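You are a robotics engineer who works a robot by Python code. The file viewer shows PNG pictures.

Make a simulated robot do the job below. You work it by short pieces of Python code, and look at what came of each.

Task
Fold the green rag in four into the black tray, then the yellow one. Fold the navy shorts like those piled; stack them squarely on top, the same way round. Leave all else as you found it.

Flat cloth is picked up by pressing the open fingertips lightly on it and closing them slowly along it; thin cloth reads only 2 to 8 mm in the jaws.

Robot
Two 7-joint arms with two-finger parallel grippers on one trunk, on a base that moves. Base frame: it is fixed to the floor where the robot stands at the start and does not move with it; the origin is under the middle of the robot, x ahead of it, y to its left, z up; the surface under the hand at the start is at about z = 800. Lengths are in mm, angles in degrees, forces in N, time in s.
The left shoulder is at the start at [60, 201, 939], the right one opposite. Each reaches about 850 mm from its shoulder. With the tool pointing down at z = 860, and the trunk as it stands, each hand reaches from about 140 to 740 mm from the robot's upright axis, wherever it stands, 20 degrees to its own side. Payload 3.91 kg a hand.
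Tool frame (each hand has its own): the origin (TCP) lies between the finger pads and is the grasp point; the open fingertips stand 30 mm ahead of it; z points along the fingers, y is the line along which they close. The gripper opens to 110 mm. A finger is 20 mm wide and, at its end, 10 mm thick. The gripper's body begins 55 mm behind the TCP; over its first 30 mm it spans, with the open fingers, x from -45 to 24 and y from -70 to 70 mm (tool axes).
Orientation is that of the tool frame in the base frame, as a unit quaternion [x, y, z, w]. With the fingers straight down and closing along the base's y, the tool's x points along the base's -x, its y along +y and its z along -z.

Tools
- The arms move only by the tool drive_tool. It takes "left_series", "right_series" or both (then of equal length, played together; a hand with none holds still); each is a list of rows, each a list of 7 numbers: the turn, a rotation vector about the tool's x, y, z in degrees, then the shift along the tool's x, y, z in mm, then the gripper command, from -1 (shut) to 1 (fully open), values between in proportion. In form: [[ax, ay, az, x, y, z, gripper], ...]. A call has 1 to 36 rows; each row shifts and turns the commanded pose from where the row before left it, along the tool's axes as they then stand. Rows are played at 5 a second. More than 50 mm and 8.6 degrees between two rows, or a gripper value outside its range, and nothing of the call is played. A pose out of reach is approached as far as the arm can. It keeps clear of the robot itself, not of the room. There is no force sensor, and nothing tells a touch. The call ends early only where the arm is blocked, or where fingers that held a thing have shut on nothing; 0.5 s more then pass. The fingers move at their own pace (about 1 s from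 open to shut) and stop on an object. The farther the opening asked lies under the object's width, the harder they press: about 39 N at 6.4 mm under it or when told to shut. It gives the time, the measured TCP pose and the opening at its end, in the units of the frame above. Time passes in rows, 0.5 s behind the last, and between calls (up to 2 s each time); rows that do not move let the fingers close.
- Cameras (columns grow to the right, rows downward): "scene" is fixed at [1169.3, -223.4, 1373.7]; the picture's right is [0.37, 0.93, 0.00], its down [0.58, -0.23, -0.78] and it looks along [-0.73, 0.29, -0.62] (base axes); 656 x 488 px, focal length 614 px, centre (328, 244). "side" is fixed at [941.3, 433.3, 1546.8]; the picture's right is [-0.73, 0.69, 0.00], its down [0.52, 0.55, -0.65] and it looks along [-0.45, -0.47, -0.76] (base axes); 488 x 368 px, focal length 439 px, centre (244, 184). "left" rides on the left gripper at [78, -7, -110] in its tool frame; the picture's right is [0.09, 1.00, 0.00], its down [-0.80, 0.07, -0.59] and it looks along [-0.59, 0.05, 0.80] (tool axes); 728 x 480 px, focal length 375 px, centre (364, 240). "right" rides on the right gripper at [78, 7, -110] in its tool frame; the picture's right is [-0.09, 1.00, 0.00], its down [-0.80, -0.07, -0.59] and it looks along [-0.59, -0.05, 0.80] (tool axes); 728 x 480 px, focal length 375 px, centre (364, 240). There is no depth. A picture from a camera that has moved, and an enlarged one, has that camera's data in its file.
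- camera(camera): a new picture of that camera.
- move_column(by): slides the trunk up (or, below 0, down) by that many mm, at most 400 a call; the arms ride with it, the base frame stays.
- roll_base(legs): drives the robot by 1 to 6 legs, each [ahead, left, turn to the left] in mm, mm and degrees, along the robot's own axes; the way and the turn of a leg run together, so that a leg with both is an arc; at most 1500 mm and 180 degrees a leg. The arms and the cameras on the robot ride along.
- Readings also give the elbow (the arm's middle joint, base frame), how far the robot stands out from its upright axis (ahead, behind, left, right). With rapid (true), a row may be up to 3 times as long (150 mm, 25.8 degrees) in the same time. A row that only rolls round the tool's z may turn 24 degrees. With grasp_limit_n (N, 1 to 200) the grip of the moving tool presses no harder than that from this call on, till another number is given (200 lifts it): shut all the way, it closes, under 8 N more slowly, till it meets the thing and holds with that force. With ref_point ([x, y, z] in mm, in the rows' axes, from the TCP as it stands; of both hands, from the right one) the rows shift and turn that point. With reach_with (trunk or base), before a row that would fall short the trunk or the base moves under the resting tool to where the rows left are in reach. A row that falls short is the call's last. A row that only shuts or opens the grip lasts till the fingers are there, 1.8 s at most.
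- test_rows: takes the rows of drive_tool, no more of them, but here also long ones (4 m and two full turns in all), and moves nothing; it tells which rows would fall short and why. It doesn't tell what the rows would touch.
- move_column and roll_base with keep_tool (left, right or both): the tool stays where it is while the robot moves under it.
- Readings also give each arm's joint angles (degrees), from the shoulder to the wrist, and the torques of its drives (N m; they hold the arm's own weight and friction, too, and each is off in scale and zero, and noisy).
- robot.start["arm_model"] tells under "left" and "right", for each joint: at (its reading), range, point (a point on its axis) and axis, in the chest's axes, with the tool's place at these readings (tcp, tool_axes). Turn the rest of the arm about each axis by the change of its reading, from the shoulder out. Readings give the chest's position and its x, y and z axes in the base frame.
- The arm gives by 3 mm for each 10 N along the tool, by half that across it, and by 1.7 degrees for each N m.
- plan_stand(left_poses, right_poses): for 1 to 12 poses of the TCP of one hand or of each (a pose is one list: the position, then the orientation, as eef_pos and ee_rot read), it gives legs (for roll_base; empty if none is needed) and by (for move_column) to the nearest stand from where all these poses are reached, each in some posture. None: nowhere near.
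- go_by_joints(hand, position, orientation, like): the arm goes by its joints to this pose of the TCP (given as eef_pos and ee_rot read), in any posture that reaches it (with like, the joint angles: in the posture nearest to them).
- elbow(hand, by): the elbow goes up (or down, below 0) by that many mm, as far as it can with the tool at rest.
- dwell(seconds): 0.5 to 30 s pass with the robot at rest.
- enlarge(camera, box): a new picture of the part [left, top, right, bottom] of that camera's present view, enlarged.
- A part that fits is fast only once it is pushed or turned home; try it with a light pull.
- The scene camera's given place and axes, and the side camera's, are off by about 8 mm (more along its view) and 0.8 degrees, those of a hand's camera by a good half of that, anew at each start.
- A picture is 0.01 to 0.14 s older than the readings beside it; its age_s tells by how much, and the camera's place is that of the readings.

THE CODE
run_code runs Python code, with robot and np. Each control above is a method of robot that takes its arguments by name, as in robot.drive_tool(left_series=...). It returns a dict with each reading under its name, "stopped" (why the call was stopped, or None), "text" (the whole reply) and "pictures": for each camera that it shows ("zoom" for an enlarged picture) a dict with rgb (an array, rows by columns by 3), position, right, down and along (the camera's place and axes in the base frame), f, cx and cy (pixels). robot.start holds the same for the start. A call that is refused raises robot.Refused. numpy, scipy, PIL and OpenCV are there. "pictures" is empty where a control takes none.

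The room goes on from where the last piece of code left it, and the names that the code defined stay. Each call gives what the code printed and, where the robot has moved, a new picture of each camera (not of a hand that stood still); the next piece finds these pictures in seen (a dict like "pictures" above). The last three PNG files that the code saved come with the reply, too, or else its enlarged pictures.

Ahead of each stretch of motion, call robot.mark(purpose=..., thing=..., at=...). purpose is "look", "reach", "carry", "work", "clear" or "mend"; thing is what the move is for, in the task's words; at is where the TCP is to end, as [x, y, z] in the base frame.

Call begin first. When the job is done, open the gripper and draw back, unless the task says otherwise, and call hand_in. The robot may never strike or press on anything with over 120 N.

Request:
begin()

```text
The code runs in /workdir/runs/start0.
t: 0.0
left_eef_pos: [468.3, 358.3, 1020.6]
left_ee_rot: [0.0, 1.0, -0.001, -0.001]
left_width: 110.0
left_joint angles: [4.0, 16.8, -3.8, 73.3, -18.8, 87.4, -7.2]
left_joint torques: [-4.99, -14.09, 0.82, -7.17, 0.07, 0.02, -0.01]
left_elbow: [157.0, 319.0, 1241.0]
right_eef_pos: [444.3, -36.0, 984.9]
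right_ee_rot: [0.0, 1.0, -0.001, 0.0]
right_width: 110.0
right_joint angles: [-35.8, 28.8, -5.2, 83.2, -15.0, 79.0, 35.3]
right_joint torques: [-3.29, -10.39, 2.13, -7.33, -0.17, 0.03, 0.02]
right_elbow: [192.0, -214.0, 1250.0]
trunk travel left (down, up): [-383.0, 207.0]
robot x, y, heading: [-2.2, 0.8, -0.2]
stands out: [510.0, 290.0, 430.0, 300.0]
chest position: [1.7, 0.7, 939.3]
chest axes: [[1.0, 0.0, -0.0018], [0.0, 1.0, -0.0007], [0.0018, 0.0007, 1.0]]
at 0 s; pictures: scene, right, left, side
```

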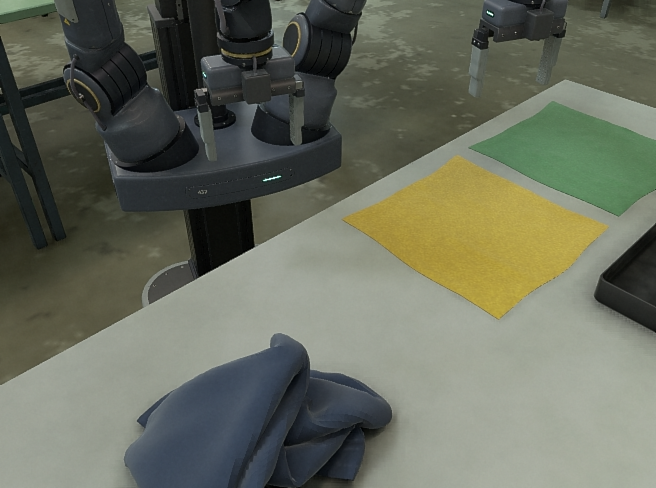

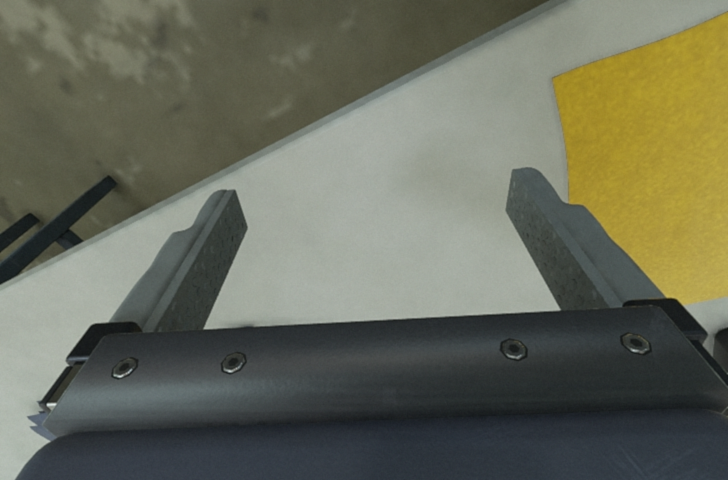

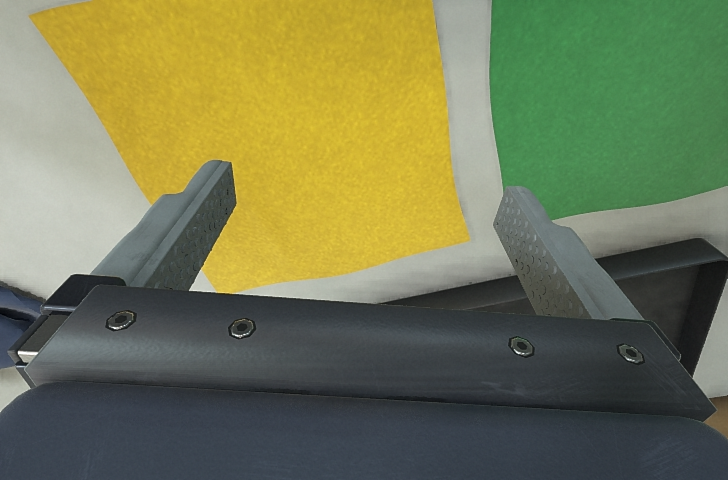

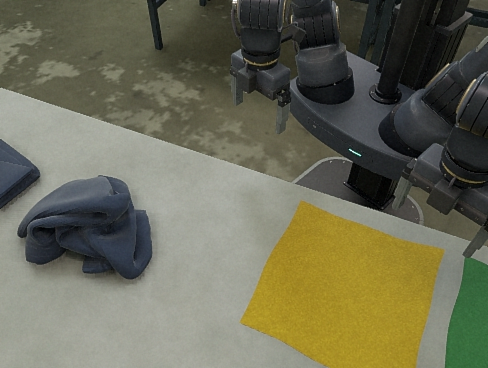

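```python
import numpy as np, json
from PIL import Image
s=robot.start
print(s.keys())
for k,p in s['pictures'].items():
    print(k,{a:(np.round(b,3).tolist() if a!='rgb' else b.shape) for a,b in p.items()})
print(s['arm_model'])
print(s['text'])
r=robot.enlarge(camera='side',box=[0,110,180,300])
r=robot.enlarge(camera='scene',box=[100,300,420,488])
```

```text
dict_keys(['stopped', 'text', 't', 'left_eef_pos', 'left_ee_rot', 'left_width', 'left_joint angles', 'left_joint torques', 'left_elbow', 'right_eef_pos', 'right_ee_rot', 'right_width', 'right_joint angles', 'right_joint torques', 'right_elbow', 'trunk travel left (down, up)', 'robot x, y, heading', 'stands out', 'chest position', 'chest axes', 'pictures', 'arm_model'])
scene {'position': [1169.3, -223.4, 1373.7], 'right': [0.374, 0.927, 0.0], 'down': [0.576, -0.233, -0.784], 'along': [-0.726, 0.293, -0.621], 'f': 614.1, 'cx': 328.0, 'cy': 244.0, 'age_s': 0.096, 'rgb': (488, 656, 3)}
right {'position': [366.4, -28.2, 1093.6], 'right': [0.088, 0.996, -0.002], 'down': [0.8, -0.07, 0.595], 'along': [0.593, -0.054, -0.804], 'f': 374.9, 'cx': 364.0, 'cy': 240.0, 'age_s': 0.041, 'rgb': (480, 728, 3)}
left {'position': [389.5, 351.5, 1129.6], 'right': [-0.088, 0.996, -0.002], 'down': [0.802, 0.072, 0.594], 'along': [0.592, 0.051, -0.805], 'f': 374.9, 'cx': 364.0, 'cy': 240.0, 'age_s': 0.034, 'rgb': (480, 728, 3)}
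side {'position': [941.3, 433.3, 1546.8], 'right': [-0.726, 0.688, 0.0], 'down': [0.52, 0.549, -0.654], 'along': [-0.45, -0.475, -0.756], 'f': 439.2, 'cx': 244.0, 'cy': 184.0, 'age_s': 0.05, 'rgb': (368, 488, 3)}
{'left': {'at': [3.99, 16.76, -3.82, 73.28, -18.76, 87.38, -7.21], 'range': [[-129.0, 129.0], [-84.0, 118.0], [-147.0, 147.0], [2.0, 152.0], [-164.0, 164.0], [-115.0, 115.0], [-172.0, 172.0]], 'point': [[58.6, 145.7, -150.8], [58.3, 200.7, 0.5], [87.3, 235.9, 91.1], [155.0, 317.9, 302.4], [254.0, 330.3, 298.1], [464.3, 356.9, 288.8], [464.4, 356.9, 218.8]], 'axis': [[-0.0017, 0.3422, 0.9396], [-0.0689, 0.9373, -0.3415], [-0.2861, -0.3465, -0.8934], [-0.1325, 0.9377, -0.3213], [-0.9912, -0.1251, 0.0438], [-0.1252, 0.9921, 0.0001], [-0.0019, -0.0003, 1.0]], 'slides': [False, False, False, False, False, False, False], 'tcp': [464.6, 356.9, 83.8], 'tool_axes': [[-1.0, 0.0003, -0.0019], [0.0003, 1.0, 0.0003], [0.0019, 0.0003, -1.0]]}, 'right': {'at': [-35.78, 28.81, -5.16, 83.24, -14.97, 78.95, 35.34], 'range': [[-129.0, 129.0], [-84.0, 118.0], [-147.0, 147.0], [2.0, 152.0], [-164.0, 164.0], [-115.0, 115.0], [-172.0, 172.0]], 'point': [[58.6, -146.8, -151.0], [58.3, -202.1, 0.2], [97.8, -205.8, 93.5], [189.9, -214.4, 311.3], [269.9, -157.8, 292.4], [440.0, -37.4, 252.4], [440.3, -37.4, 182.4]], 'axis': [[0.0017, 0.3436, -0.9391], [-0.5852, 0.7619, 0.2777], [0.3893, -0.0365, 0.9204], [-0.5189, 0.8169, 0.2518], [0.8016, 0.5673, -0.1886], [-0.578, 0.8161, -0.0019], [0.0036, 0.0002, -1.0]], 'slides': [False, False, False, False, False, False, False], 'tcp': [440.7, -37.4, 47.4], 'tool_axes': [[-1.0, 0.0007, -0.0036], [0.0007, 1.0, 0.0002], [0.0036, 0.0002, -1.0]]}}
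t: 0.0
left_eef_pos: [468.3, 358.3, 1020.6]
left_ee_rot: [0.0, 1.0, -0.001, -0.001]
left_width: 110.0
left_joint angles: [4.0, 16.8, -3.8, 73.3, -18.8, 87.4, -7.2]
left_joint torques: [-4.99, -14.09, 0.82, -7.17, 0.07, 0.02, -0.01]
left_elbow: [157.0, 319.0, 1241.0]
right_eef_pos: [444.3, -36.0, 984.9]
right_ee_rot: [0.0, 1.0, -0.001, 0.0]
right_width: 110.0
right_joint angles: [-35.8, 28.8, -5.2, 83.2, -15.0, 79.0, 35.3]
right_joint torques: [-3.29, -10.39, 2.13, -7.33, -0.17, 0.03, 0.02]
right_elbow: [192.0, -214.0, 1250.0]
trunk travel left (down, up): [-383.0, 207.0]
robot x, y, heading: [-2.2, 0.8, -0.2]
stands out: [510.0, 290.0, 430.0, 300.0]
chest position: [1.7, 0.7, 939.3]
chest axes: [[1.0, 0.0, -0.0018], [0.0, 1.0, -0.0007], [0.0018, 0.0007, 1.0]]
at 0 s; pictures: 002_zoom.png, 003_zoom.png
```

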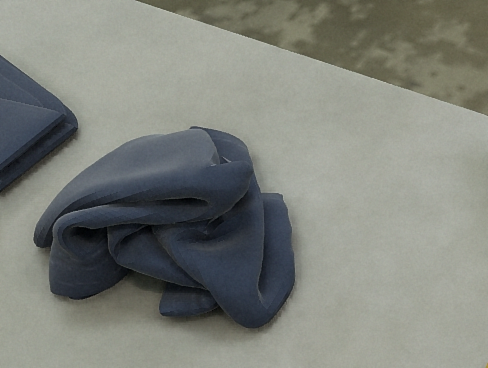

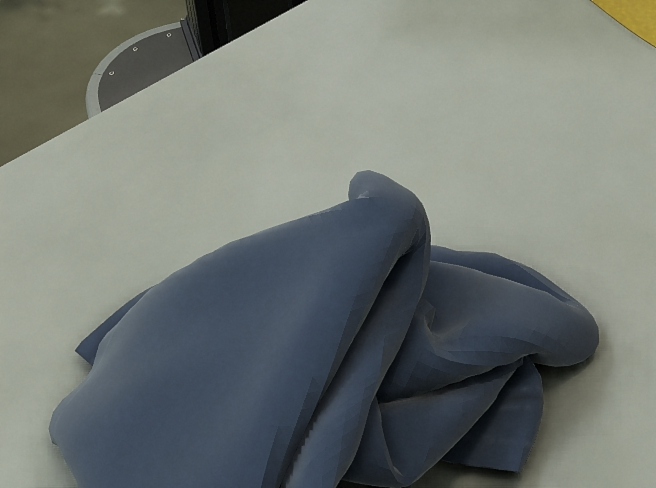

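```python
import cv2
from scipy.spatial.transform import Rotation as R
def ray(p,u,v):
    d=np.array(p['along'])+np.array(p['right'])*(u-p['cx'])/p['f']+np.array(p['down'])*(v-p['cy'])/p['f']
    return np.array(p['position'],float),d/np.linalg.norm(d)
def bp(p,u,v,z=800):
    o,d=ray(p,u,v); return o+d*(z-o[2])/d[2]
def proj(p,X):
    X=np.asarray(X,float)-np.array(p['position'])
    zz=X@np.array(p['along'])
    return np.stack([p['cx']+p['f']*(X@np.array(p['right']))/zz,p['cy']+p['f']*(X@np.array(p['down']))/zz],-1)
def tri(*obs):
    A=np.zeros((3,3));b=np.zeros(3)
    for p,u,v in obs:
        o,d=ray(p,u,v);M=np.eye(3)-np.outer(d,d);A+=M;b+=M@o
    X=np.linalg.solve(A,b)
    return X,[np.round(proj(p,X)-[u,v],1).tolist() for p,u,v in obs]
def ortho(p,x0,x1,y0,y1,z=800,s=1.0,grid=100):
    # up = +x, left=+y
    xs=np.arange(x1,x0,-1/s);ys=np.arange(y1,y0,-1/s)
    X,Y=np.meshgrid(xs,ys,indexing='ij')
    P=np.stack([X,Y,np.full_like(X,z)],-1)
    uv=proj(p,P).astype(np.float32)
    beh=((P-np.array(p['position']))@np.array(p['along']))<=1
    uv[beh]=-10
    im=cv2.remap(np.ascontiguousarray(p['rgb']),uv[...,0]-0.5,uv[...,1]-0.5,cv2.INTER_LINEAR)
    if grid:
        for x in range(int(np.ceil(x0/grid))*grid,int(x1),grid):
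            r=int((x1-x)*s);cv2.line(im,(0,r),(im.shape[1],r),(255,255,255),1);cv2.putText(im,str(x),(2,r-2),0,0.4,(255,0,0),1)
        for y in range(int(np.ceil(y0/grid))*grid,int(y1),grid):
            c=int((y1-y)*s);cv2.line(im,(c,0),(c,im.shape[0]),(255,255,255),1);cv2.putText(im,str(y),(c+2,12),0,0.4,(255,0,0),1)
    return im
def save(im,n): Image.fromarray(im).save(n)
P0=robot.start['pictures']
save(ortho(P0['scene'],100,1200,-800,1000,s=0.6),'o1.png')
save(ortho(P0['side'],100,1200,-800,1000,s=0.6),'o2.png')
save(np.maximum(ortho(P0['left'],100,1200,-800,1000,s=0.6),0*ortho(P0['right'],100,1200,-800,1000,s=0.6)),'o3.png')
```

```text
at 0 s; pictures: o1.png, o2.png, o3.png
```

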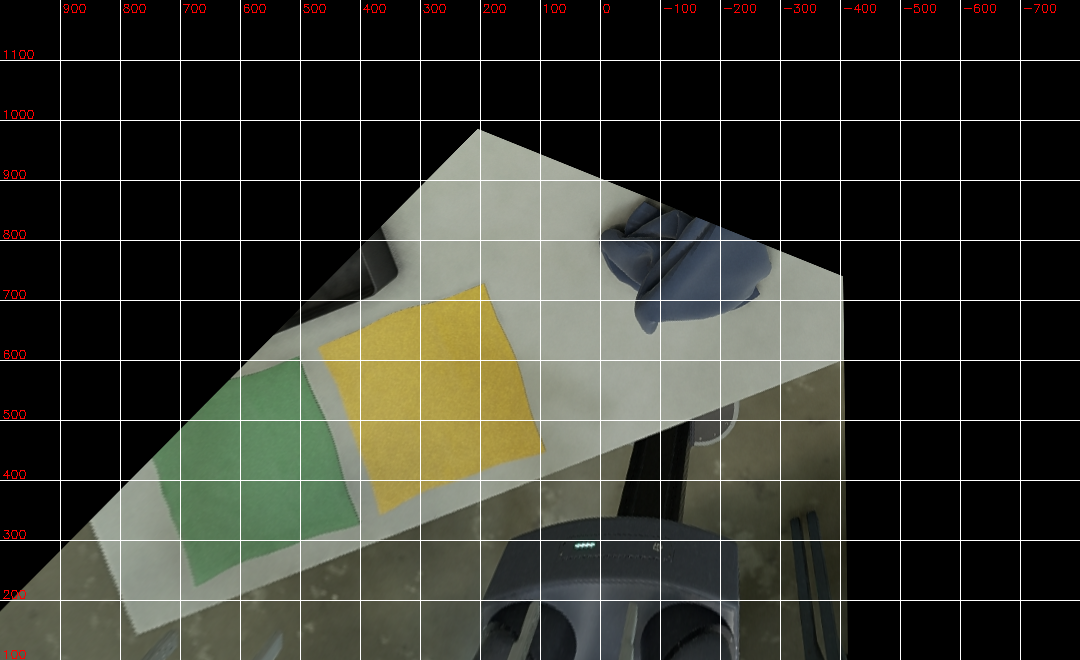

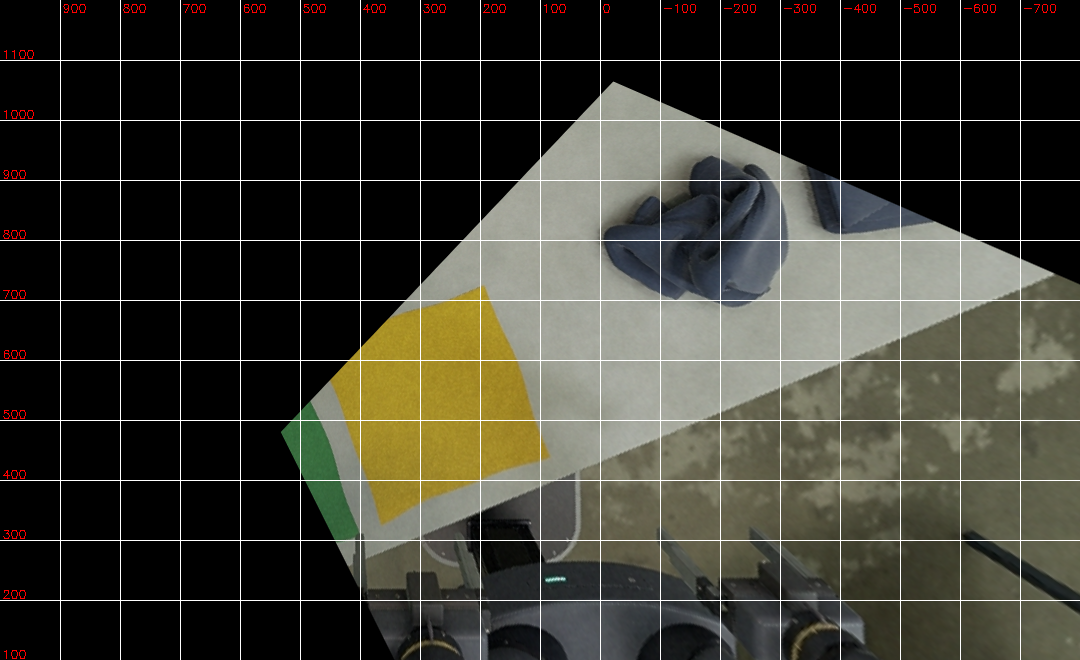

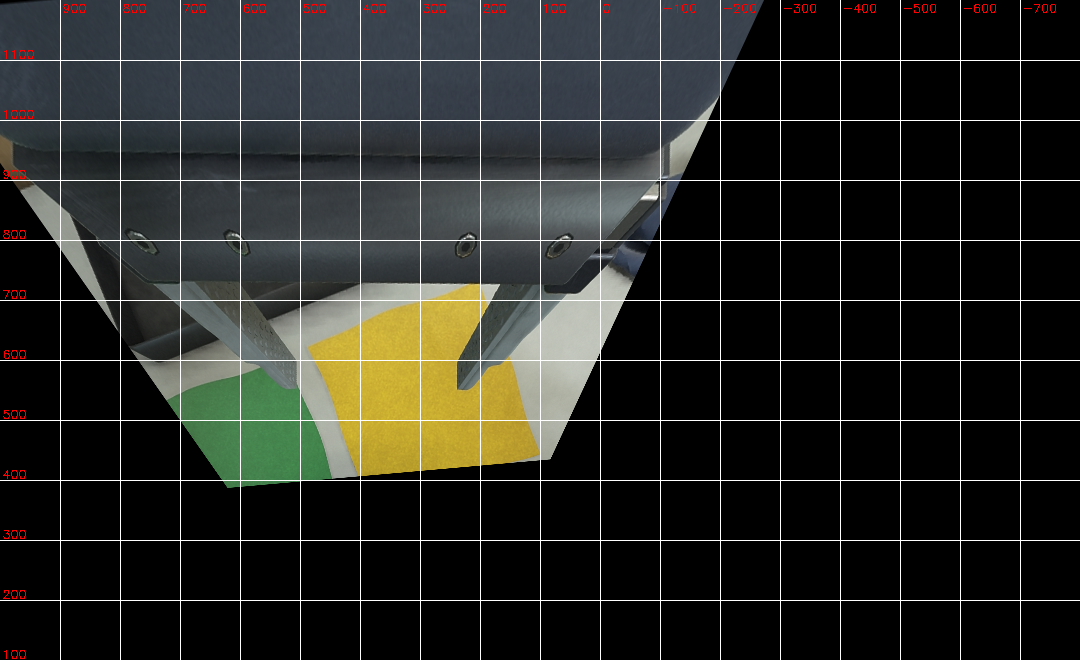

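```python
Z={}
def zoom(cam,box,key=None):
    r=robot.enlarge(camera=cam,box=box); p=r['pictures']['zoom']
    if key: Z[key]=p
    return p
p=zoom('scene',[456,120,656,340],'tray_s'); save(p['rgb'],'a.png'); print(p['rgb'].shape,p['f'],p['cx'],p['cy'])
p=zoom('left',[380,180,728,440],'tray_l'); save(p['rgb'],'b.png'); print(p['rgb'].shape,p['f'],p['cx'],p['cy'])
p=zoom('side',[220,40,488,270],'rob_d'); save(p['rgb'],'c.png'); print(p['rgb'].shape,p['f'],p['cx'],p['cy'])
print(tri((P0['scene'],272,179),(P0['side'],355,153)))
```

```text
(488, 656, 3) 1362.3 -71.6 275.1
(480, 728, 3) 692.1 56.0 110.8
(368, 488, 3) 702.8 97.6 230.4
(array([186.77670992,  51.75312036, 737.87303018]), [[-2.2, -3.1], [-0.5, 2.8]])
at 0 s; pictures: a.png, b.png, c.png
```

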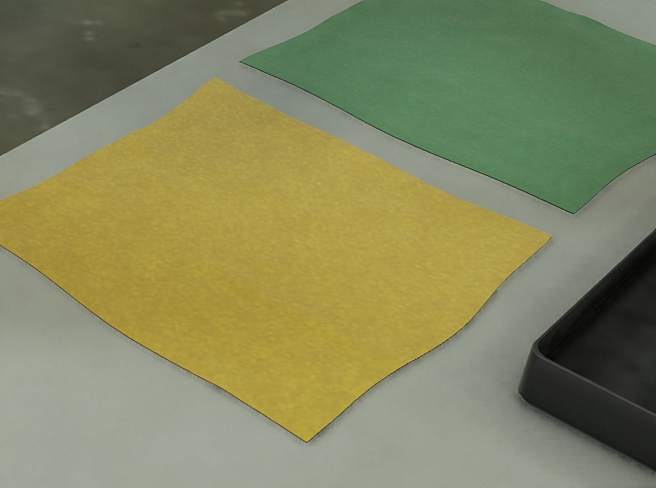

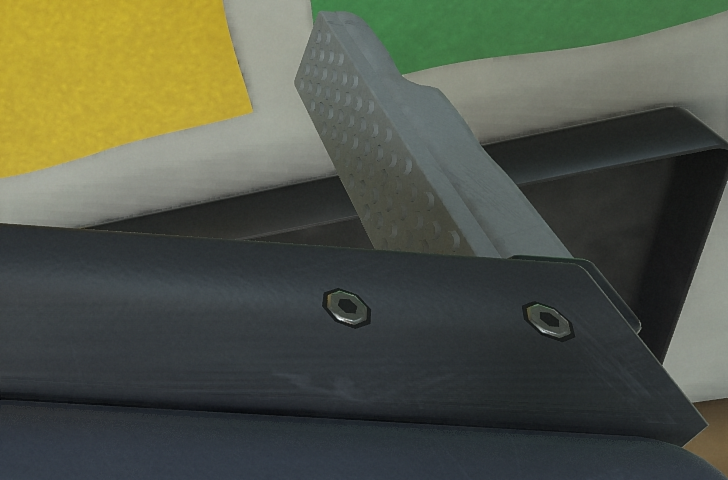

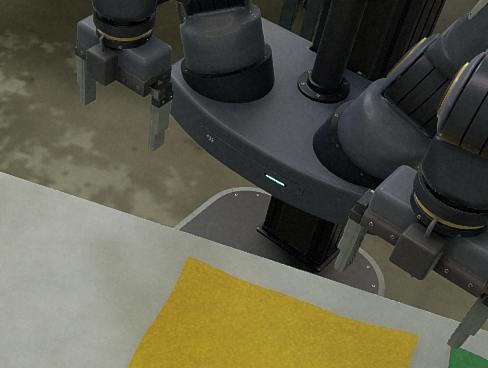

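```python
def mask_col(rgb,col):
    h=cv2.cvtColor(cv2.GaussianBlur(rgb,(0,0),0.8),cv2.COLOR_RGB2HSV).astype(int)
    if col=='y': return (h[...,0]>15)&(h[...,0]<32)&(h[...,1]>110)&(h[...,2]>60)
    if col=='g': return (h[...,0]>52)&(h[...,0]<85)&(h[...,1]>70)&(h[...,2]>30)
    if col=='n': return (h[...,0]>98)&(h[...,0]<125)&(h[...,1]>45)
def corner(cam,u,v,col,half=30,P=None):
    p0=(P or P0)[cam];H,W=p0['rgb'].shape[:2]
    hw=half*W/H
    l=min(max(u-hw,0),W-2*hw);t=min(max(v-half,0),H-2*half)
    p=zoom(cam,[int(l),int(t),int(l+2*hw),int(t+2*half)])
    m=mask_col(p['rgb'],col).astype(np.uint8)
    n,lab,st,ce=cv2.connectedComponentsWithStats(m);m=lab==(1+np.argmax(st[1:,4]))
    k=p['f']/p0['f'];c=np.array([(u-p0['cx'])*k+p['cx'],(v-p0['cy'])*k+p['cy']])
    ys,xs=np.nonzero(m);pts=np.c_[xs,ys]+.5
    near=pts[np.linalg.norm(pts-c,axis=1)<12*k]
    d=c-near.mean(0);d/=np.linalg.norm(d)
    q=near[np.argmax(near@d)]
    im=p['rgb'].copy();cv2.circle(im,tuple(int(a) for a in q),6,(255,0,0),1)
    x,y=int(q[0]),int(q[1]);im=cv2.copyMakeBorder(im,80,80,80,80,0)[y:y+160,x:x+160]
    return ((q[0]-p['cx'])/k+p0['cx'],(q[1]-p['cy'])/k+p0['cy']),im
cs={('scene','yNR'):(343,219),('scene','yNL'):(458,155),('scene','yFL'):(608,227),('scene','yFR'):(498,319),
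('scene','gNR'):(468,148),('scene','gNL'):(553,101),('scene','gFR'):(618,216),
('side','yNR'):(301,201),('side','yNL'):(444,250),('side','yFR'):(240,323),('side','gNR'):(464,257),
('left','yNR'):(29,15),('left','yFL'):(470,240),('right','yNR'):(552,78)}
OB={};ims=[]
for (cam,n),(u,v) in cs.items():
    q,im=corner(cam,u,v,n[0]);OB[cam,n]=q;ims.append(im);print(cam,n,np.round(q,1),np.round(bp(P0[cam],*q,802),1))
save(np.vstack([np.hstack(ims[:7]),np.hstack(ims[7:])]),'a.png')
p=zoom('scene',[180,70,320,175],'fr_s'); save(p['rgb'],'b.png');print(p['f'],p['cx'],p['cy'])
p=zoom('scene',[450,0,590,105],'fl_s'); save(p['rgb'],'c.png');print(p['f'],p['cx'],p['cy'])
for h in('left','right'):
    e=np.array(robot.start[h+'_eef_pos'])
    for sy in(-1,1): print(h,sy,proj(P0['scene'],e+[0,sy*60,-30]).round(1),proj(P0['side'],e+[0,sy*60,-30]).round(1))
```

```text
scene yNR [341.4 219.2] [450.4  89.7 802. ]
scene yNL [457.1 154.9] [345.8 364.2 802. ]
scene yFL [609.2 226.3] [623.5 468.3 802. ]
scene yFR [498.7 319.6] [730.  192.7 802. ]
scene gNR [468.3 147.8] [331.  397.5 802. ]
scene gNL [550.7 103. ] [233.3 660.9 802. ]
scene gFR [618.9 216.6] [608.8 500.9 802. ]
side yNR [300.7 200.3] [440.5  84.5 802. ]
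side yNL [445.  249.8] [327.  365.7 802. ]
side yFR [239.6 322.7] [725.8 194.8 802. ]
side gNR [465.1 257.2] [314.  401.7 802. ]
left yNR [28.1 15.8] [443.6 101.3 802. ]
left yFL [470.7 240.7] [620.9 487.8 802. ]
right yNR [552.2  78.2] [446.5 102.6 802. ]
2854.2 690.5 808.7
2854.2 -564.3 1134.0
left -1 [479.   90.4] [401.5 211.5]
left 1 [546.3  77.9] [472.2 259.1]
right -1 [213.8 155.2] [242.2 107. ]
right 1 [298.  138.8] [284.  135.3]
at 0 s; pictures: a.png, b.png, c.png
```

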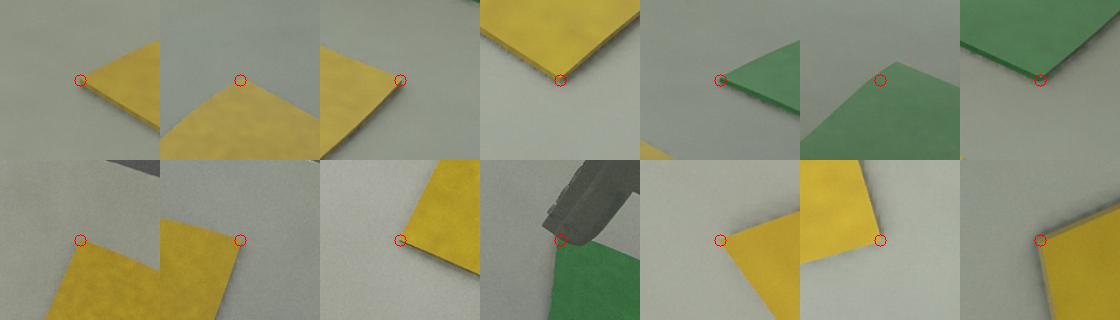

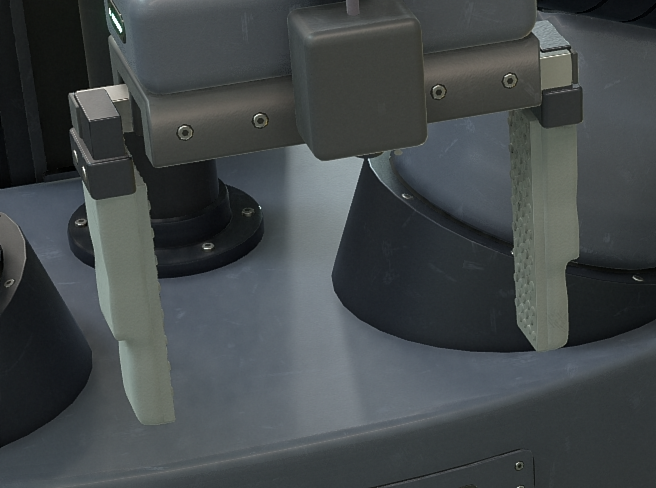

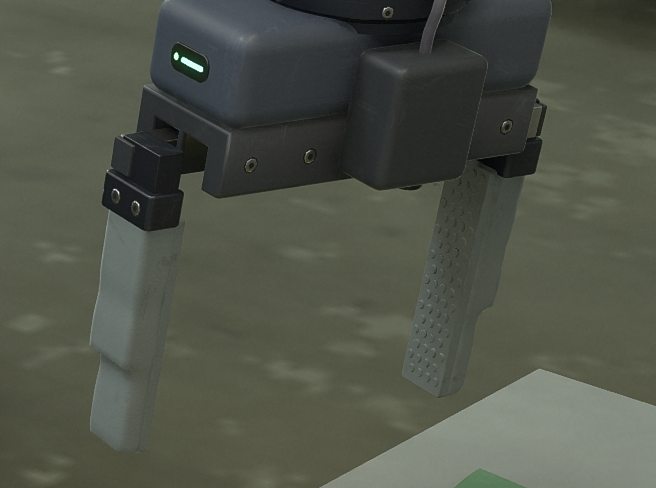

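```python
p=zoom('side',[220,80,301,141],'fr_d'); save(p['rgb'],'a.png');print(p['f'],p['cx'],p['cy'])
p=zoom('side',[385,190,488,268],'fl_d'); save(p['rgb'],'b.png');print(p['f'],p['cx'],p['cy'])
ims=[]
for cam,box in(('left',[170,145,270,225]),('left',[470,170,570,250]),('right',[180,170,280,250]),('right',[480,150,580,230])):
    p=zoom(cam,box);print(cam,p['f'],p['cx'],p['cy']);im=p['rgb'].copy()
    e=np.array(robot.start[cam+'_eef_pos']);Rm=R.from_quat(robot.start[cam+'_ee_rot']).as_matrix()
    for sx in(-10,10):
        for sy in(-55,55):
            q=proj(p,e+Rm@[sx,sy,30]);cv2.circle(im,(int(q[0]),int(q[1])),4,(255,0,0),1)
    ims.append(im)
save(np.vstack([np.hstack(ims[:2]),np.hstack(ims[2:])]),'c.png')
```

```text
2646.2 144.6 626.8
2072.3 -663.2 -28.3
left 2249.3 1228.0 570.0
left 2249.3 -572.0 420.0
right 2249.3 1168.0 420.0
right 2249.3 -632.0 540.0
at 0 s; pictures: a.png, b.png, c.png
```

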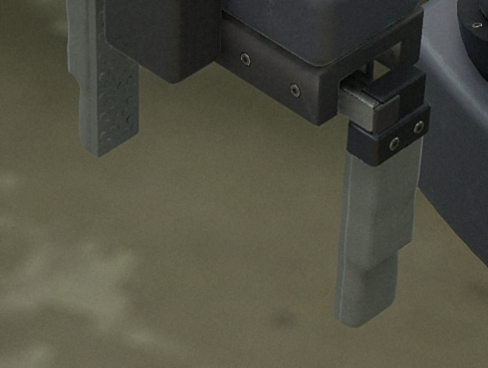

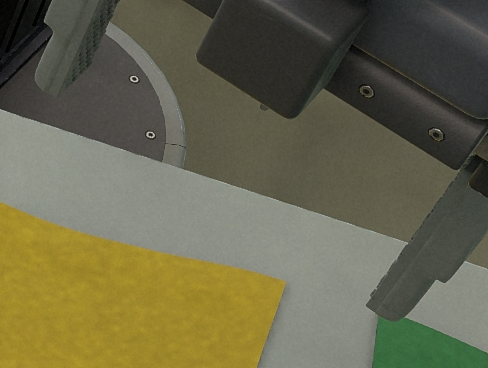

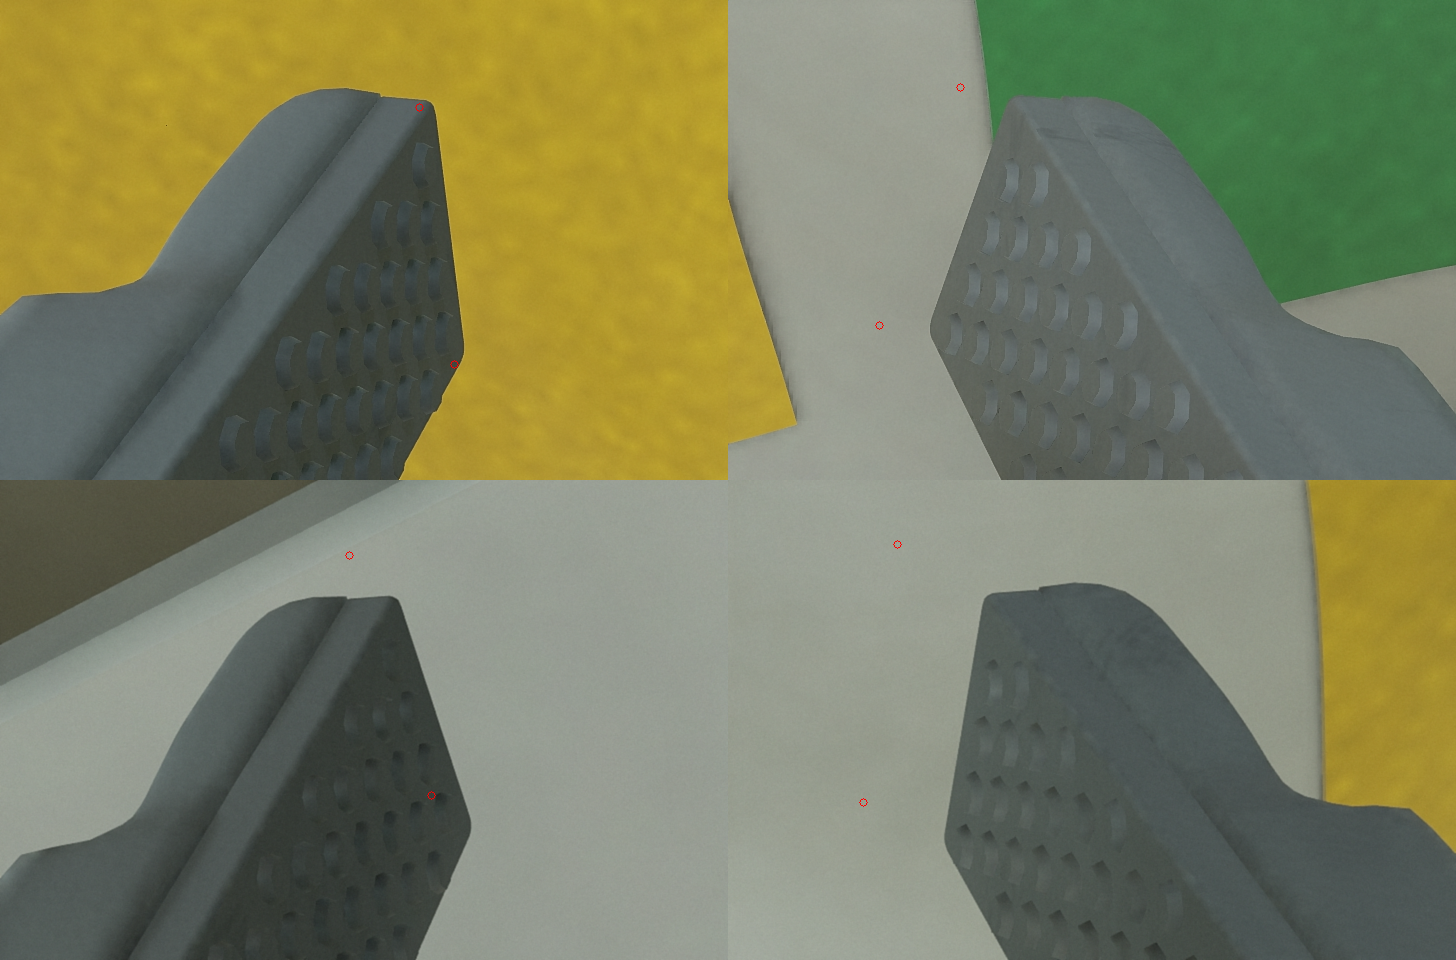

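```python
from scipy.optimize import least_squares
CAMS=['scene','side','left','right']
CAL={c:np.zeros(6) for c in CAMS}
def fix(p,cam,cal=None):
    c=(CAL[cam] if cal is None else cal)
    M=np.array([p['right'],p['down'],p['along']],float).T
    U,_,Vt=np.linalg.svd(M);M=U@Vt
    M2=M@R.from_rotvec(np.radians(c[:3])).as_matrix()
    q=dict(p);q['position']=np.array(p['position'])+M@c[3:];q['right'],q['down'],q['along']=M2.T
    return q
def meta(p,**k):
    q={a:b for a,b in p.items() if a!='rgb'};q.update(k);return q
def tool(r,h): return np.array(r[h+'_eef_pos'],float),R.from_quat(r[h+'_ee_rot']).as_matrix()
S0=robot.start
KN=[]  # (cam,p,u,v,(pos,Rm),toolpoint,sigma px)
def addk(cam,f,cx,cy,h,lst,sig,P=P0,r=S0):
    for tp,uv in lst: KN.append((cam,meta(P[cam],f=f,cx=cx,cy=cy),uv,tool(r,h),np.array(tp,float),sig))
addk('left',2249.3,1228,570,'left',[((10,-55,30),(434,100)),((-10,-55,30),(465,355))],4)
addk('left',2249.3,-572,420,'left',[((10,55,30),(283,95)),((-10,55,30),(200,330))],4)
addk('right',2249.3,1168,420,'right',[((10,-55,30),(398,115)),((-10,-55,30),(473,349))],4)
addk('right',2249.3,-632,540,'right',[((10,55,30),(257,113)),((-10,55,30),(215,363))],4)
addk('scene',2854.2,690.5,808.7,'right',[((-10,-55,30),(175,422)),((-10,55,30),(537,351)),((10,55,30),(518,331))],4)
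addk('scene',2854.2,-564.3,1134,'left',[((-10,-55,30),(150,449)),((-10,55,30),(440,397)),((10,55,30),(402,375))],4)
addk('side',2646.2,144.6,626.8,'right',[((-10,-55,30),(99,157)),((10,-55,30),(139,132)),((-10,55,30),(336,318))],4)
addk('side',2072.3,-663.2,-28.3,'left',[((-10,-55,30),(54,97)),((-10,55,30),(365,306))],4)
PO=[] # (cam,p,uv,name,sigma px)
OB['scene','gNL']=(552.6,100.8)
for (cam,n),q in OB.items():
    if (cam,n)!=('side','gNR'): PO.append((cam,meta(P0[cam]),q,n,0.4))
SCR={'left':[(121,320),(242,328),(521,347),(630,353)],'right':[(124,368),(233,362),(513,349),(635,343)]}
FLAT=lambda n:n[0] in 'yg'
def BA(verbose=True,zprior=(802,10)):
    names=sorted({o[3] for o in PO})
    x0=[np.concatenate([CAL[c] for c in CAMS]),[802,0,0,0],[24,22,48,-62]]
    for n in names:
        o=[o for o in PO if o[3]==n]
        x0.append(bp(o[0][1],*o[0][2],802) if (FLAT(n) or len(o)<2) else tri(*[(a[1],*a[2]) for a in o])[0])
    x0=np.concatenate(x0)
    def res(x):
        cal={c:x[6*i:6*i+6] for i,c in enumerate(CAMS)};zt,dg,dw,dz=x[24:28];sc=x[28:32]
        pts={n:x[32+3*i:35+3*i] for i,n in enumerate(names)};r=[]
        for c in CAMS:
            k=1 if c in('scene','side') else .55
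            r+=list(cal[c][:3]/(0.55*k))+list(cal[c][3:]/(np.array([5,5,9])*k))
        r+=[(zt-zprior[0])/zprior[1],dg/.7,dw/.5,dz/.4]
        for cam,p,uv,(e,Rm),tp,sig in KN:
            t=tp+[np.sign(tp[0])*dw,np.sign(tp[1])*dg,dz]
            r+=list((proj(fix(p,cam,cal[cam]),e+Rm@t)-uv)/sig)
        for h in SCR:
            e,Rm=tool(S0,h)
            for y,uv in zip((-sc[2],-sc[1],sc[1],sc[2]),SCR[h]): r+=list((proj(fix(P0[h],h,cal[h]),e+Rm@[sc[0],y,sc[3]])-uv)/1.0)
        r+=[(sc[0]-24)/2]
        for cam,p,uv,n,sig in PO: r+=list((proj(fix(p,cam,cal[cam]),pts[n])-uv)/sig)
        for n in names:
            if FLAT(n): r.append((pts[n][2]-zt)/0.5)
        return np.array(r)
    s=least_squares(res,x0,loss='soft_l1',f_scale=2);x=s.x
    cov=np.linalg.pinv(s.jac.T@s.jac);sd=np.sqrt(np.diag(cov))
    for i,c in enumerate(CAMS): CAL[c]=x[6*i:6*i+6]
    pts={n:x[32+3*i:35+3*i] for i,n in enumerate(names)}
    if verbose:
        print('cost',s.cost,len(s.fun),'max',np.abs(s.fun).max())
        for i,c in enumerate(CAMS): print(c,CAL[c].round(2),sd[6*i:6*i+6].round(2))
        print('zt',x[24:32].round(2),sd[24:32].round(2))
        for i,n in enumerate(names): print(n,pts[n].round(1),sd[32+3*i:35+3*i].round(1))
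    return pts,x[24]
PT,ZC=BA()
F0={c:fix(P0[c],c) for c in CAMS}
e=[bp(F0['scene'],0,385,ZC-2),bp(F0['scene'],565,80,ZC-2),bp(F0['side'],0,88,ZC-2),bp(F0['side'],300,186,ZC-2)]
print(np.round(e,1))
```

```text
cost 11.840112926259405 116 max 1.739341187540731
scene [ 0.19  0.01 -0.21  3.75 -0.55 -8.62] [0.17 0.2  0.1  3.28 2.8  2.17]
side [-0.42  0.21  0.59  3.15  1.01 -0.66] [0.2  0.24 0.16 3.67 3.19 1.95]
left [ 0.52 -0.26 -0.37 -1.25  1.32  2.06] [0.2  0.14 0.08 0.4  0.59 0.83]
right [-0.21 -0.16 -0.31 -3.78 -3.58  1.57] [0.22 0.11 0.09 0.27 0.62 0.83]
zt [ 8.0091e+02  6.8000e-01 -2.7000e-01 -3.0000e-02  2.3750e+01  2.5040e+01
  4.5650e+01 -6.4070e+01] [0.84 0.27 0.12 0.4  1.41 0.7  1.27 1.09]
gFR [602.7 516.8 800.9] [1.5 1.7 1. ]
gNL [209.7 692.1 800.9] [3.4 3.1 1. ]
gNR [319.7 411.  800.9] [2.3 1.7 1. ]
yFL [618.1 483.4 801. ] [1.  0.9 0.9]
yFR [728.1 202.1 800.8] [0.9 0.9 0.9]
yNL [334.5 377.2 800.9] [1.5 1.  1. ]
yNR [444.1  96.4 801. ] [0.6 0.4 0.8]
[[ 600.1 -406.4  798.9]
 [ 126.   792.9  798.9]
 [ 738.8 -743.6  798.9]
 [ 413.4   67.6  798.9]]
at 0 s; pictures: none, as the robot has not moved
```

```python
TH=21.7
U=np.array([np.cos(np.radians(TH)),np.sin(np.radians(TH)),0]);Wv=np.array([-U[1],U[0],0]);ZV=np.array([0,0,1.])
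TM=np.array([U,Wv,ZV]).T
def B(u,w,z): return TM@np.array([u,w,z],float)
def T(X): return np.asarray(X,float)@TM
def top(p,u0,u1,w0,w1,z=801,s=1.0,grid=50):
    q=dict(p)
    for k in('position','right','down','along'): q[k]=T(p[k])
    im=ortho(q,u0,u1,w0,w1,z,s,0)
    if grid:
        ov=im.copy()
        for x in range(int(np.ceil(u0/grid))*grid,int(u1),grid):
            r=int(round((u1-x)*s));cv2.line(ov,(0,r),(im.shape[1],r),(255,255,255),1)
        for y in range(int(np.ceil(w0/grid))*grid,int(w1),grid):
            c=int(round((w1-y)*s));cv2.line(ov,(c,0),(c,im.shape[0]),(255,255,255),1)
        im=cv2.addWeighted(im,.75,ov,.25,0)
        for x in range(int(np.ceil(u0/grid))*grid,int(u1),grid): cv2.putText(im,str(x),(2,int((u1-x)*s)-2),0,0.4,(255,40,40),1)
        for y in range(int(np.ceil(w0/grid))*grid,int(w1),grid): cv2.putText(im,str(y),(int((w1-y)*s)+2,12),0,0.4,(255,40,40),1)
    return im
for n in PT: print(n,T(PT[n]).round(1))
print('edge',T(e).round(1))
ts=fix(Z['tray_s'],'scene');tl=fix(Z['tray_l'],'left')
print('tray base',[T(bp(ts,*q,799.5)).round() for q in((520,398),(656,486))],[T(bp(tl,*q,799.5)).round() for q in((80,228),(676,106))])
for z in(825,830,835,840,845):
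    print(z,[T(bp(ts,*q,z)).round() for q in((533,347),(656,229),(656,437))],[T(bp(tl,*q,z)).round() for q in((240,239),(722,148),(664,362))])
print('table far-left',T(bp(tl,728,398,799.5)),T(bp(F0['scene'],565,80,799.5)),T(bp(F0['scene'],656,112,799.5)))
print('foot',T(bp(F0['right'],110,180,30)),T(bp(F0['right'],30,215,30)))
save(top(F0['scene'],380,1100,-700,750,s=.8),'a.png')
save(top(F0['left'],380,1300,-200,800,s=.8),'b.png')
save(ortho(F0['side'],-500,500,-500,500,z=150,s=.6),'c.png')
```

```text
gFR [751.1 257.4 800.9]
gNL [450.8 565.5 800.9]
gNR [449.  263.6 800.9]
yFL [753.1 220.6 801. ]
yFR [751.2 -81.4 800.8]
yNL [450.3 226.8 800.9]
yNR [448.3 -74.7 801. ]
edge [[ 407.3 -599.5  798.9]
 [ 410.2  690.1  798.9]
 [ 411.5 -964.1  798.9]
 [ 409.1  -90.1  798.9]]
tray base [array([819.,  48., 800.]), array([909.,  36., 800.])] [array([819.,  98., 800.]), array([818., 456., 800.])]
825 [array([810.,  67., 825.]), array([809., 245., 825.]), array([897.,  44., 825.])] [array([830., 198., 825.]), array([831., 465., 825.]), array([1042.,  475.,  825.])]
830 [array([812.,  60., 830.]), array([811., 237., 830.]), array([898.,  38., 830.])] [array([825., 198., 830.]), array([826., 460., 830.]), array([1033.,  471.,  830.])]
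835 [array([814.,  54., 835.]), array([813., 229., 835.]), array([899.,  32., 835.])] [array([819., 197., 835.]), array([820., 456., 835.]), array([1024.,  466.,  835.])]
840 [array([816.,  48., 840.]), array([815., 221., 840.]), array([900.,  26., 840.])] [array([814., 197., 840.]), array([815., 451., 840.]), array([1015.,  461.,  840.])]
845 [array([818.,  41., 845.]), array([816., 213., 845.]), array([901.,  20., 845.])] [array([808., 197., 845.]), array([809., 446., 845.]), array([1006.,  456.,  845.])]
table far-left [1156.74693737  560.62893523  799.5       ] [410.80067776 688.77665652 799.5       ] [627.41893451 678.86763283 799.5       ]
foot [  461.71428121 -1140.9938554     30.        ] [  434.73292855 -1492.51508208    30.        ]
at 0 s; pictures: a.png, b.png, c.png
```

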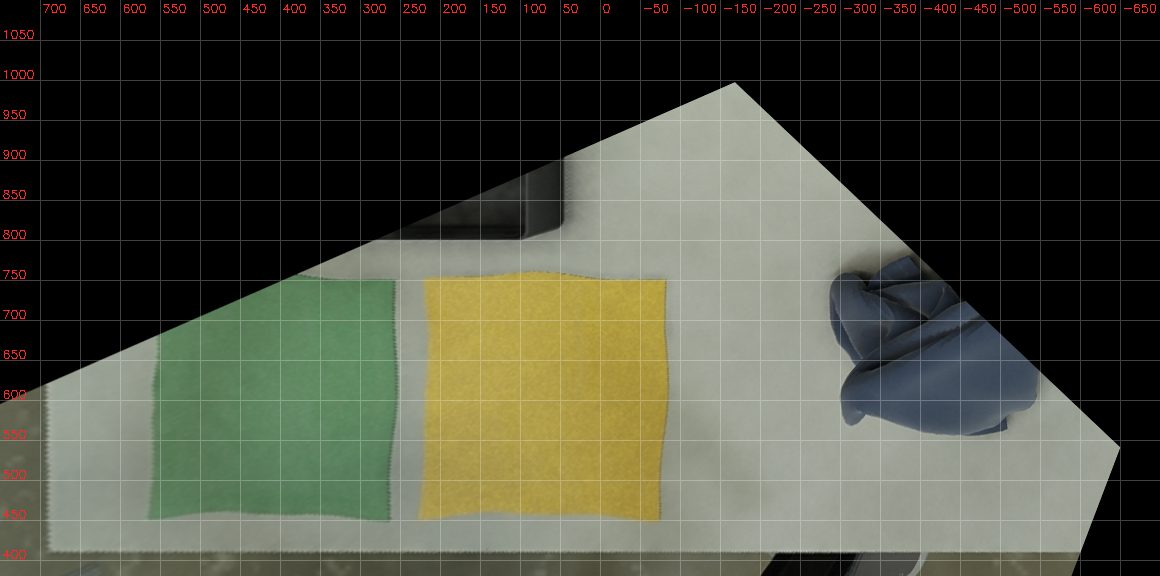

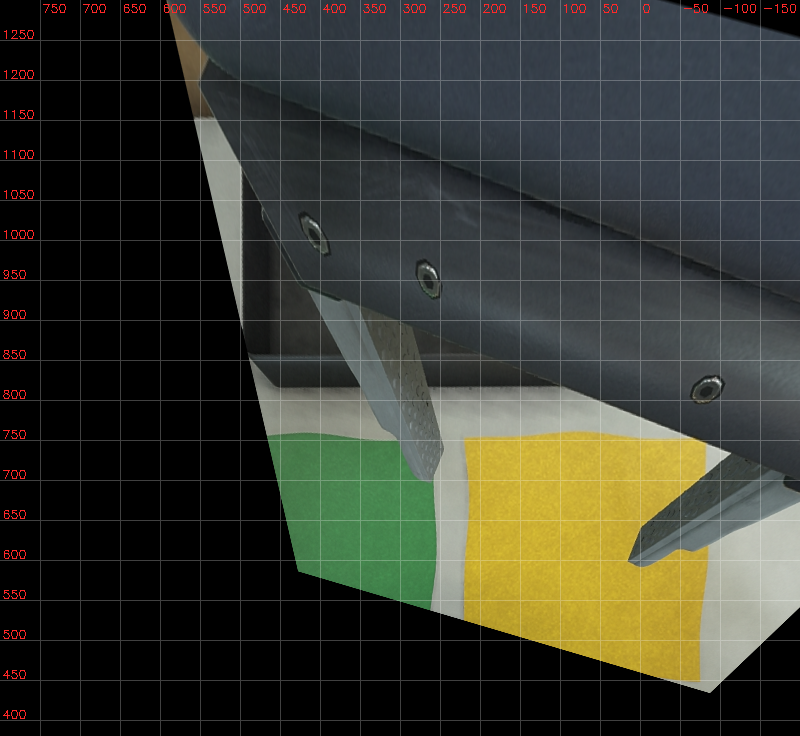

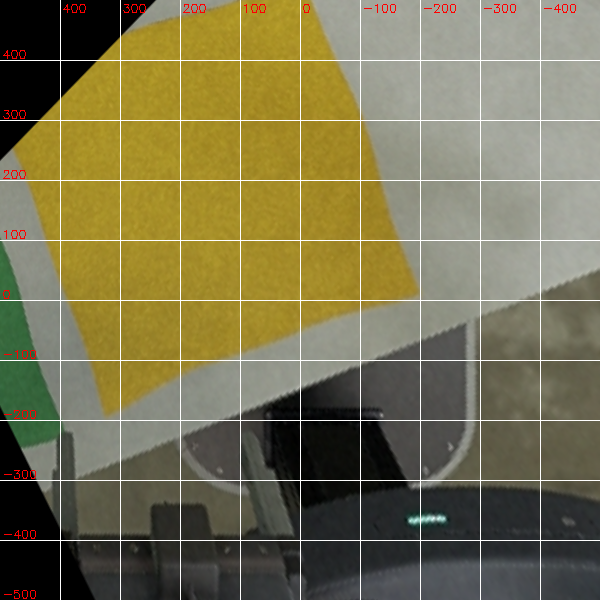

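```python
from scipy.interpolate import PchipInterpolator
from scipy.spatial.transform import Slerp
print('LED',tri((F0['scene'],272,179),(F0['side'],355,153)))
LAST={'r':robot.start};CMD={};GR={'left':110.,'right':110.}
def sync(r,hands=('left','right')):
    LAST['r']=r
    for h in hands: CMD[h]=tool(r,h)
sync(robot.start)
def show(r=None):
    r=r or LAST['r']
    print('t',r['t'],'stopped:',r['stopped'],'base',r['robot x, y, heading'],'chest z',r['chest position'][2])
    for h in('left','right'):
        e,Rm=tool(r,h);c,Rc=CMD[h]
        print(h,'tip',T(e+30*Rm[:,2]).round(1),'err',T(e-c).round(1),'ang',np.degrees(R.from_matrix(Rc.T@Rm).magnitude()).round(1),'w',r[h+'_width'],'q',r[h+'_joint angles'],'tq',r[h+'_joint torques'])
def goto_base(u,w,head=0,**k):
    x,y,hd=LAST['r']['robot x, y, heading'];g=B(u,w,0)
    th=np.radians(TH+head-hd);a=np.radians(hd)
    d=np.array([[np.cos(a),np.sin(a)],[-np.sin(a),np.cos(a)]])@(g[:2]-[x,y])
    V=np.eye(2) if abs(th)<1e-4 else np.array([[np.sin(th),-(1-np.cos(th))],[1-np.cos(th),np.sin(th)]])/th
    l=np.linalg.solve(V,d)
    r=robot.roll_base(legs=[[float(l[0]),float(l[1]),float(np.degrees(th))]],**k);sync(r)
    x,y,hd=r['robot x, y, heading'];print('base uw',T([x,y,0]).round(1),round(hd-TH,1));return r
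R0=TM@np.diag([-1.,1,-1])
def ori(yaw=0,lu=0,lw=0):
    # yaw about the vertical; wrist leans toward +u by lu and toward +w by lw (degrees)
    return R.from_rotvec(np.radians(lu)*Wv).as_matrix()@R.from_rotvec(-np.radians(lw)*U).as_matrix()@R.from_rotvec([0,0,np.radians(yaw)]).as_matrix()@R0
def WP(n,u,w,z,o,g):
    # n rows from previous waypoint; (u,w,z) is the fingertip centre in table axes; g opening in mm
    return (n,B(u,w,z),o,g)
def plan(h,wps,start=None):
    p,Rm=start or CMD[h]
    ts=np.r_[0,np.cumsum([a[0] for a in wps])]
    P=np.array([p+30*Rm[:,2]]+[a[1] for a in wps]);Rs=R.from_matrix([Rm]+[a[2] for a in wps]);G=[GR[h]]+[a[3] for a in wps]
    tt=np.arange(1,ts[-1]+1)
    Pi=T(P);f=PchipInterpolator(np.r_[-1,ts,ts[-1]+1],np.vstack([Pi[0],Pi,Pi[-1]])) if False else PchipInterpolator(ts,Pi)
    Pt=f(tt)@TM.T;Rt=Slerp(ts,Rs)(tt).as_matrix();Gt=np.interp(tt,ts,G)
    rows=[]
    for q,Q,g in zip(Pt,Rt,Gt):
        q=q-30*Q[:,2]
        rows.append([*np.degrees(R.from_matrix(Rm.T@Q).as_rotvec()),*(Rm.T@(q-p)),float(np.clip(g/55-1,-1,1))]);p,Rm=q,Q
    return [[float(x) for x in r] for r in rows],(p,Rm),float(Gt[-1])
def prep(L=None,Rr=None):
    k={};end={}
    for h,w in(('left',L),('right',Rr)):
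        if w:
            rows,e,g=plan(h,w);k[h+'_series']=rows;end[h]=(e,g);a=np.array(rows)
            print(h,len(rows),'rows; max step',np.linalg.norm(a[:,3:6],axis=1).max().round(1),'max turn',np.linalg.norm(a[:,:3],axis=1).max().round(1))
    return k,end
def test(L=None,Rr=None):
    k,_=prep(L,Rr);r=robot.test_rows(**k);print(r['text']);return r
def go(L=None,Rr=None,**kw):
    k,end=prep(L,Rr);r=robot.drive_tool(**k,**kw);LAST['r']=r
    for h in end: CMD[h],GR[h]=end[h]
    show(r)
    if r['stopped']: print(r['text']);sync(r,list(end))
    return r
robot.mark(purpose='reach',thing='green rag',at=B(744,409,830).tolist())
r=robot.move_column(by=120);sync(r)
r=goto_base(180,330);show(r);print(r['text'])
```

```text
LED (array([180.26995139,  60.1954027 , 731.48584128]), [[-0.2, -0.3], [-0.0, 0.2]])
base uw [181.9 320.2   0. ] -0.4
t 4.7 stopped: None base [50.6, 364.8, 21.3] chest z 1059.3
left tip [ 650.   677.4 1110.3] err [0. 0. 0.] ang 0.0 w 110.0 q [3.7, 16.8, -4.4, 73.2, -18.6, 87.4, -7.4] tq [-4.78, -13.85, 0.7, -7.28, 0.15, 0.05, 0.01]
right tip [ 624.6  283.1 1074.7] err [0. 0. 0.] ang 0.0 w 110.0 q [-35.8, 28.9, -5.2, 83.1, -15.0, 79.0, 35.3] tq [-3.12, -10.41, 1.81, -7.39, -0.23, 0.06, 0.06]
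t: 4.7
left_eef_pos: [353.6, 869.8, 1140.3]
left_ee_rot: [-0.186, 0.983, -0.001, -0.002]
left_width: 110.0
left_joint angles: [3.7, 16.8, -4.4, 73.2, -18.6, 87.4, -7.4]
left_joint torques: [-4.78, -13.85, 0.7, -7.28, 0.15, 0.05, 0.01]
left_elbow: [79.0, 718.0, 1361.0]
right_eef_pos: [475.7, 494.0, 1104.7]
right_ee_rot: [-0.186, 0.983, -0.001, -0.001]
right_width: 110.0
right_joint angles: [-35.8, 28.9, -5.2, 83.1, -15.0, 79.0, 35.3]
right_joint torques: [-3.12, -10.41, 1.81, -7.39, -0.23, 0.06, 0.06]
right_elbow: [306.0, 235.9, 1370.0]
trunk travel left (down, up): [-503.0, 87.0]
robot x, y, heading: [50.6, 364.8, 21.3]
stands out: [510.0, 290.0, 430.0, 300.0]
chest position: [50.1, 366.1, 1059.3]
chest axes: [[0.9309, 0.3653, -0.0019], [-0.3653, 0.9309, -0.001], [0.0014, 0.0016, 1.0]]
at 5 s; pictures: scene, right, left, side
```

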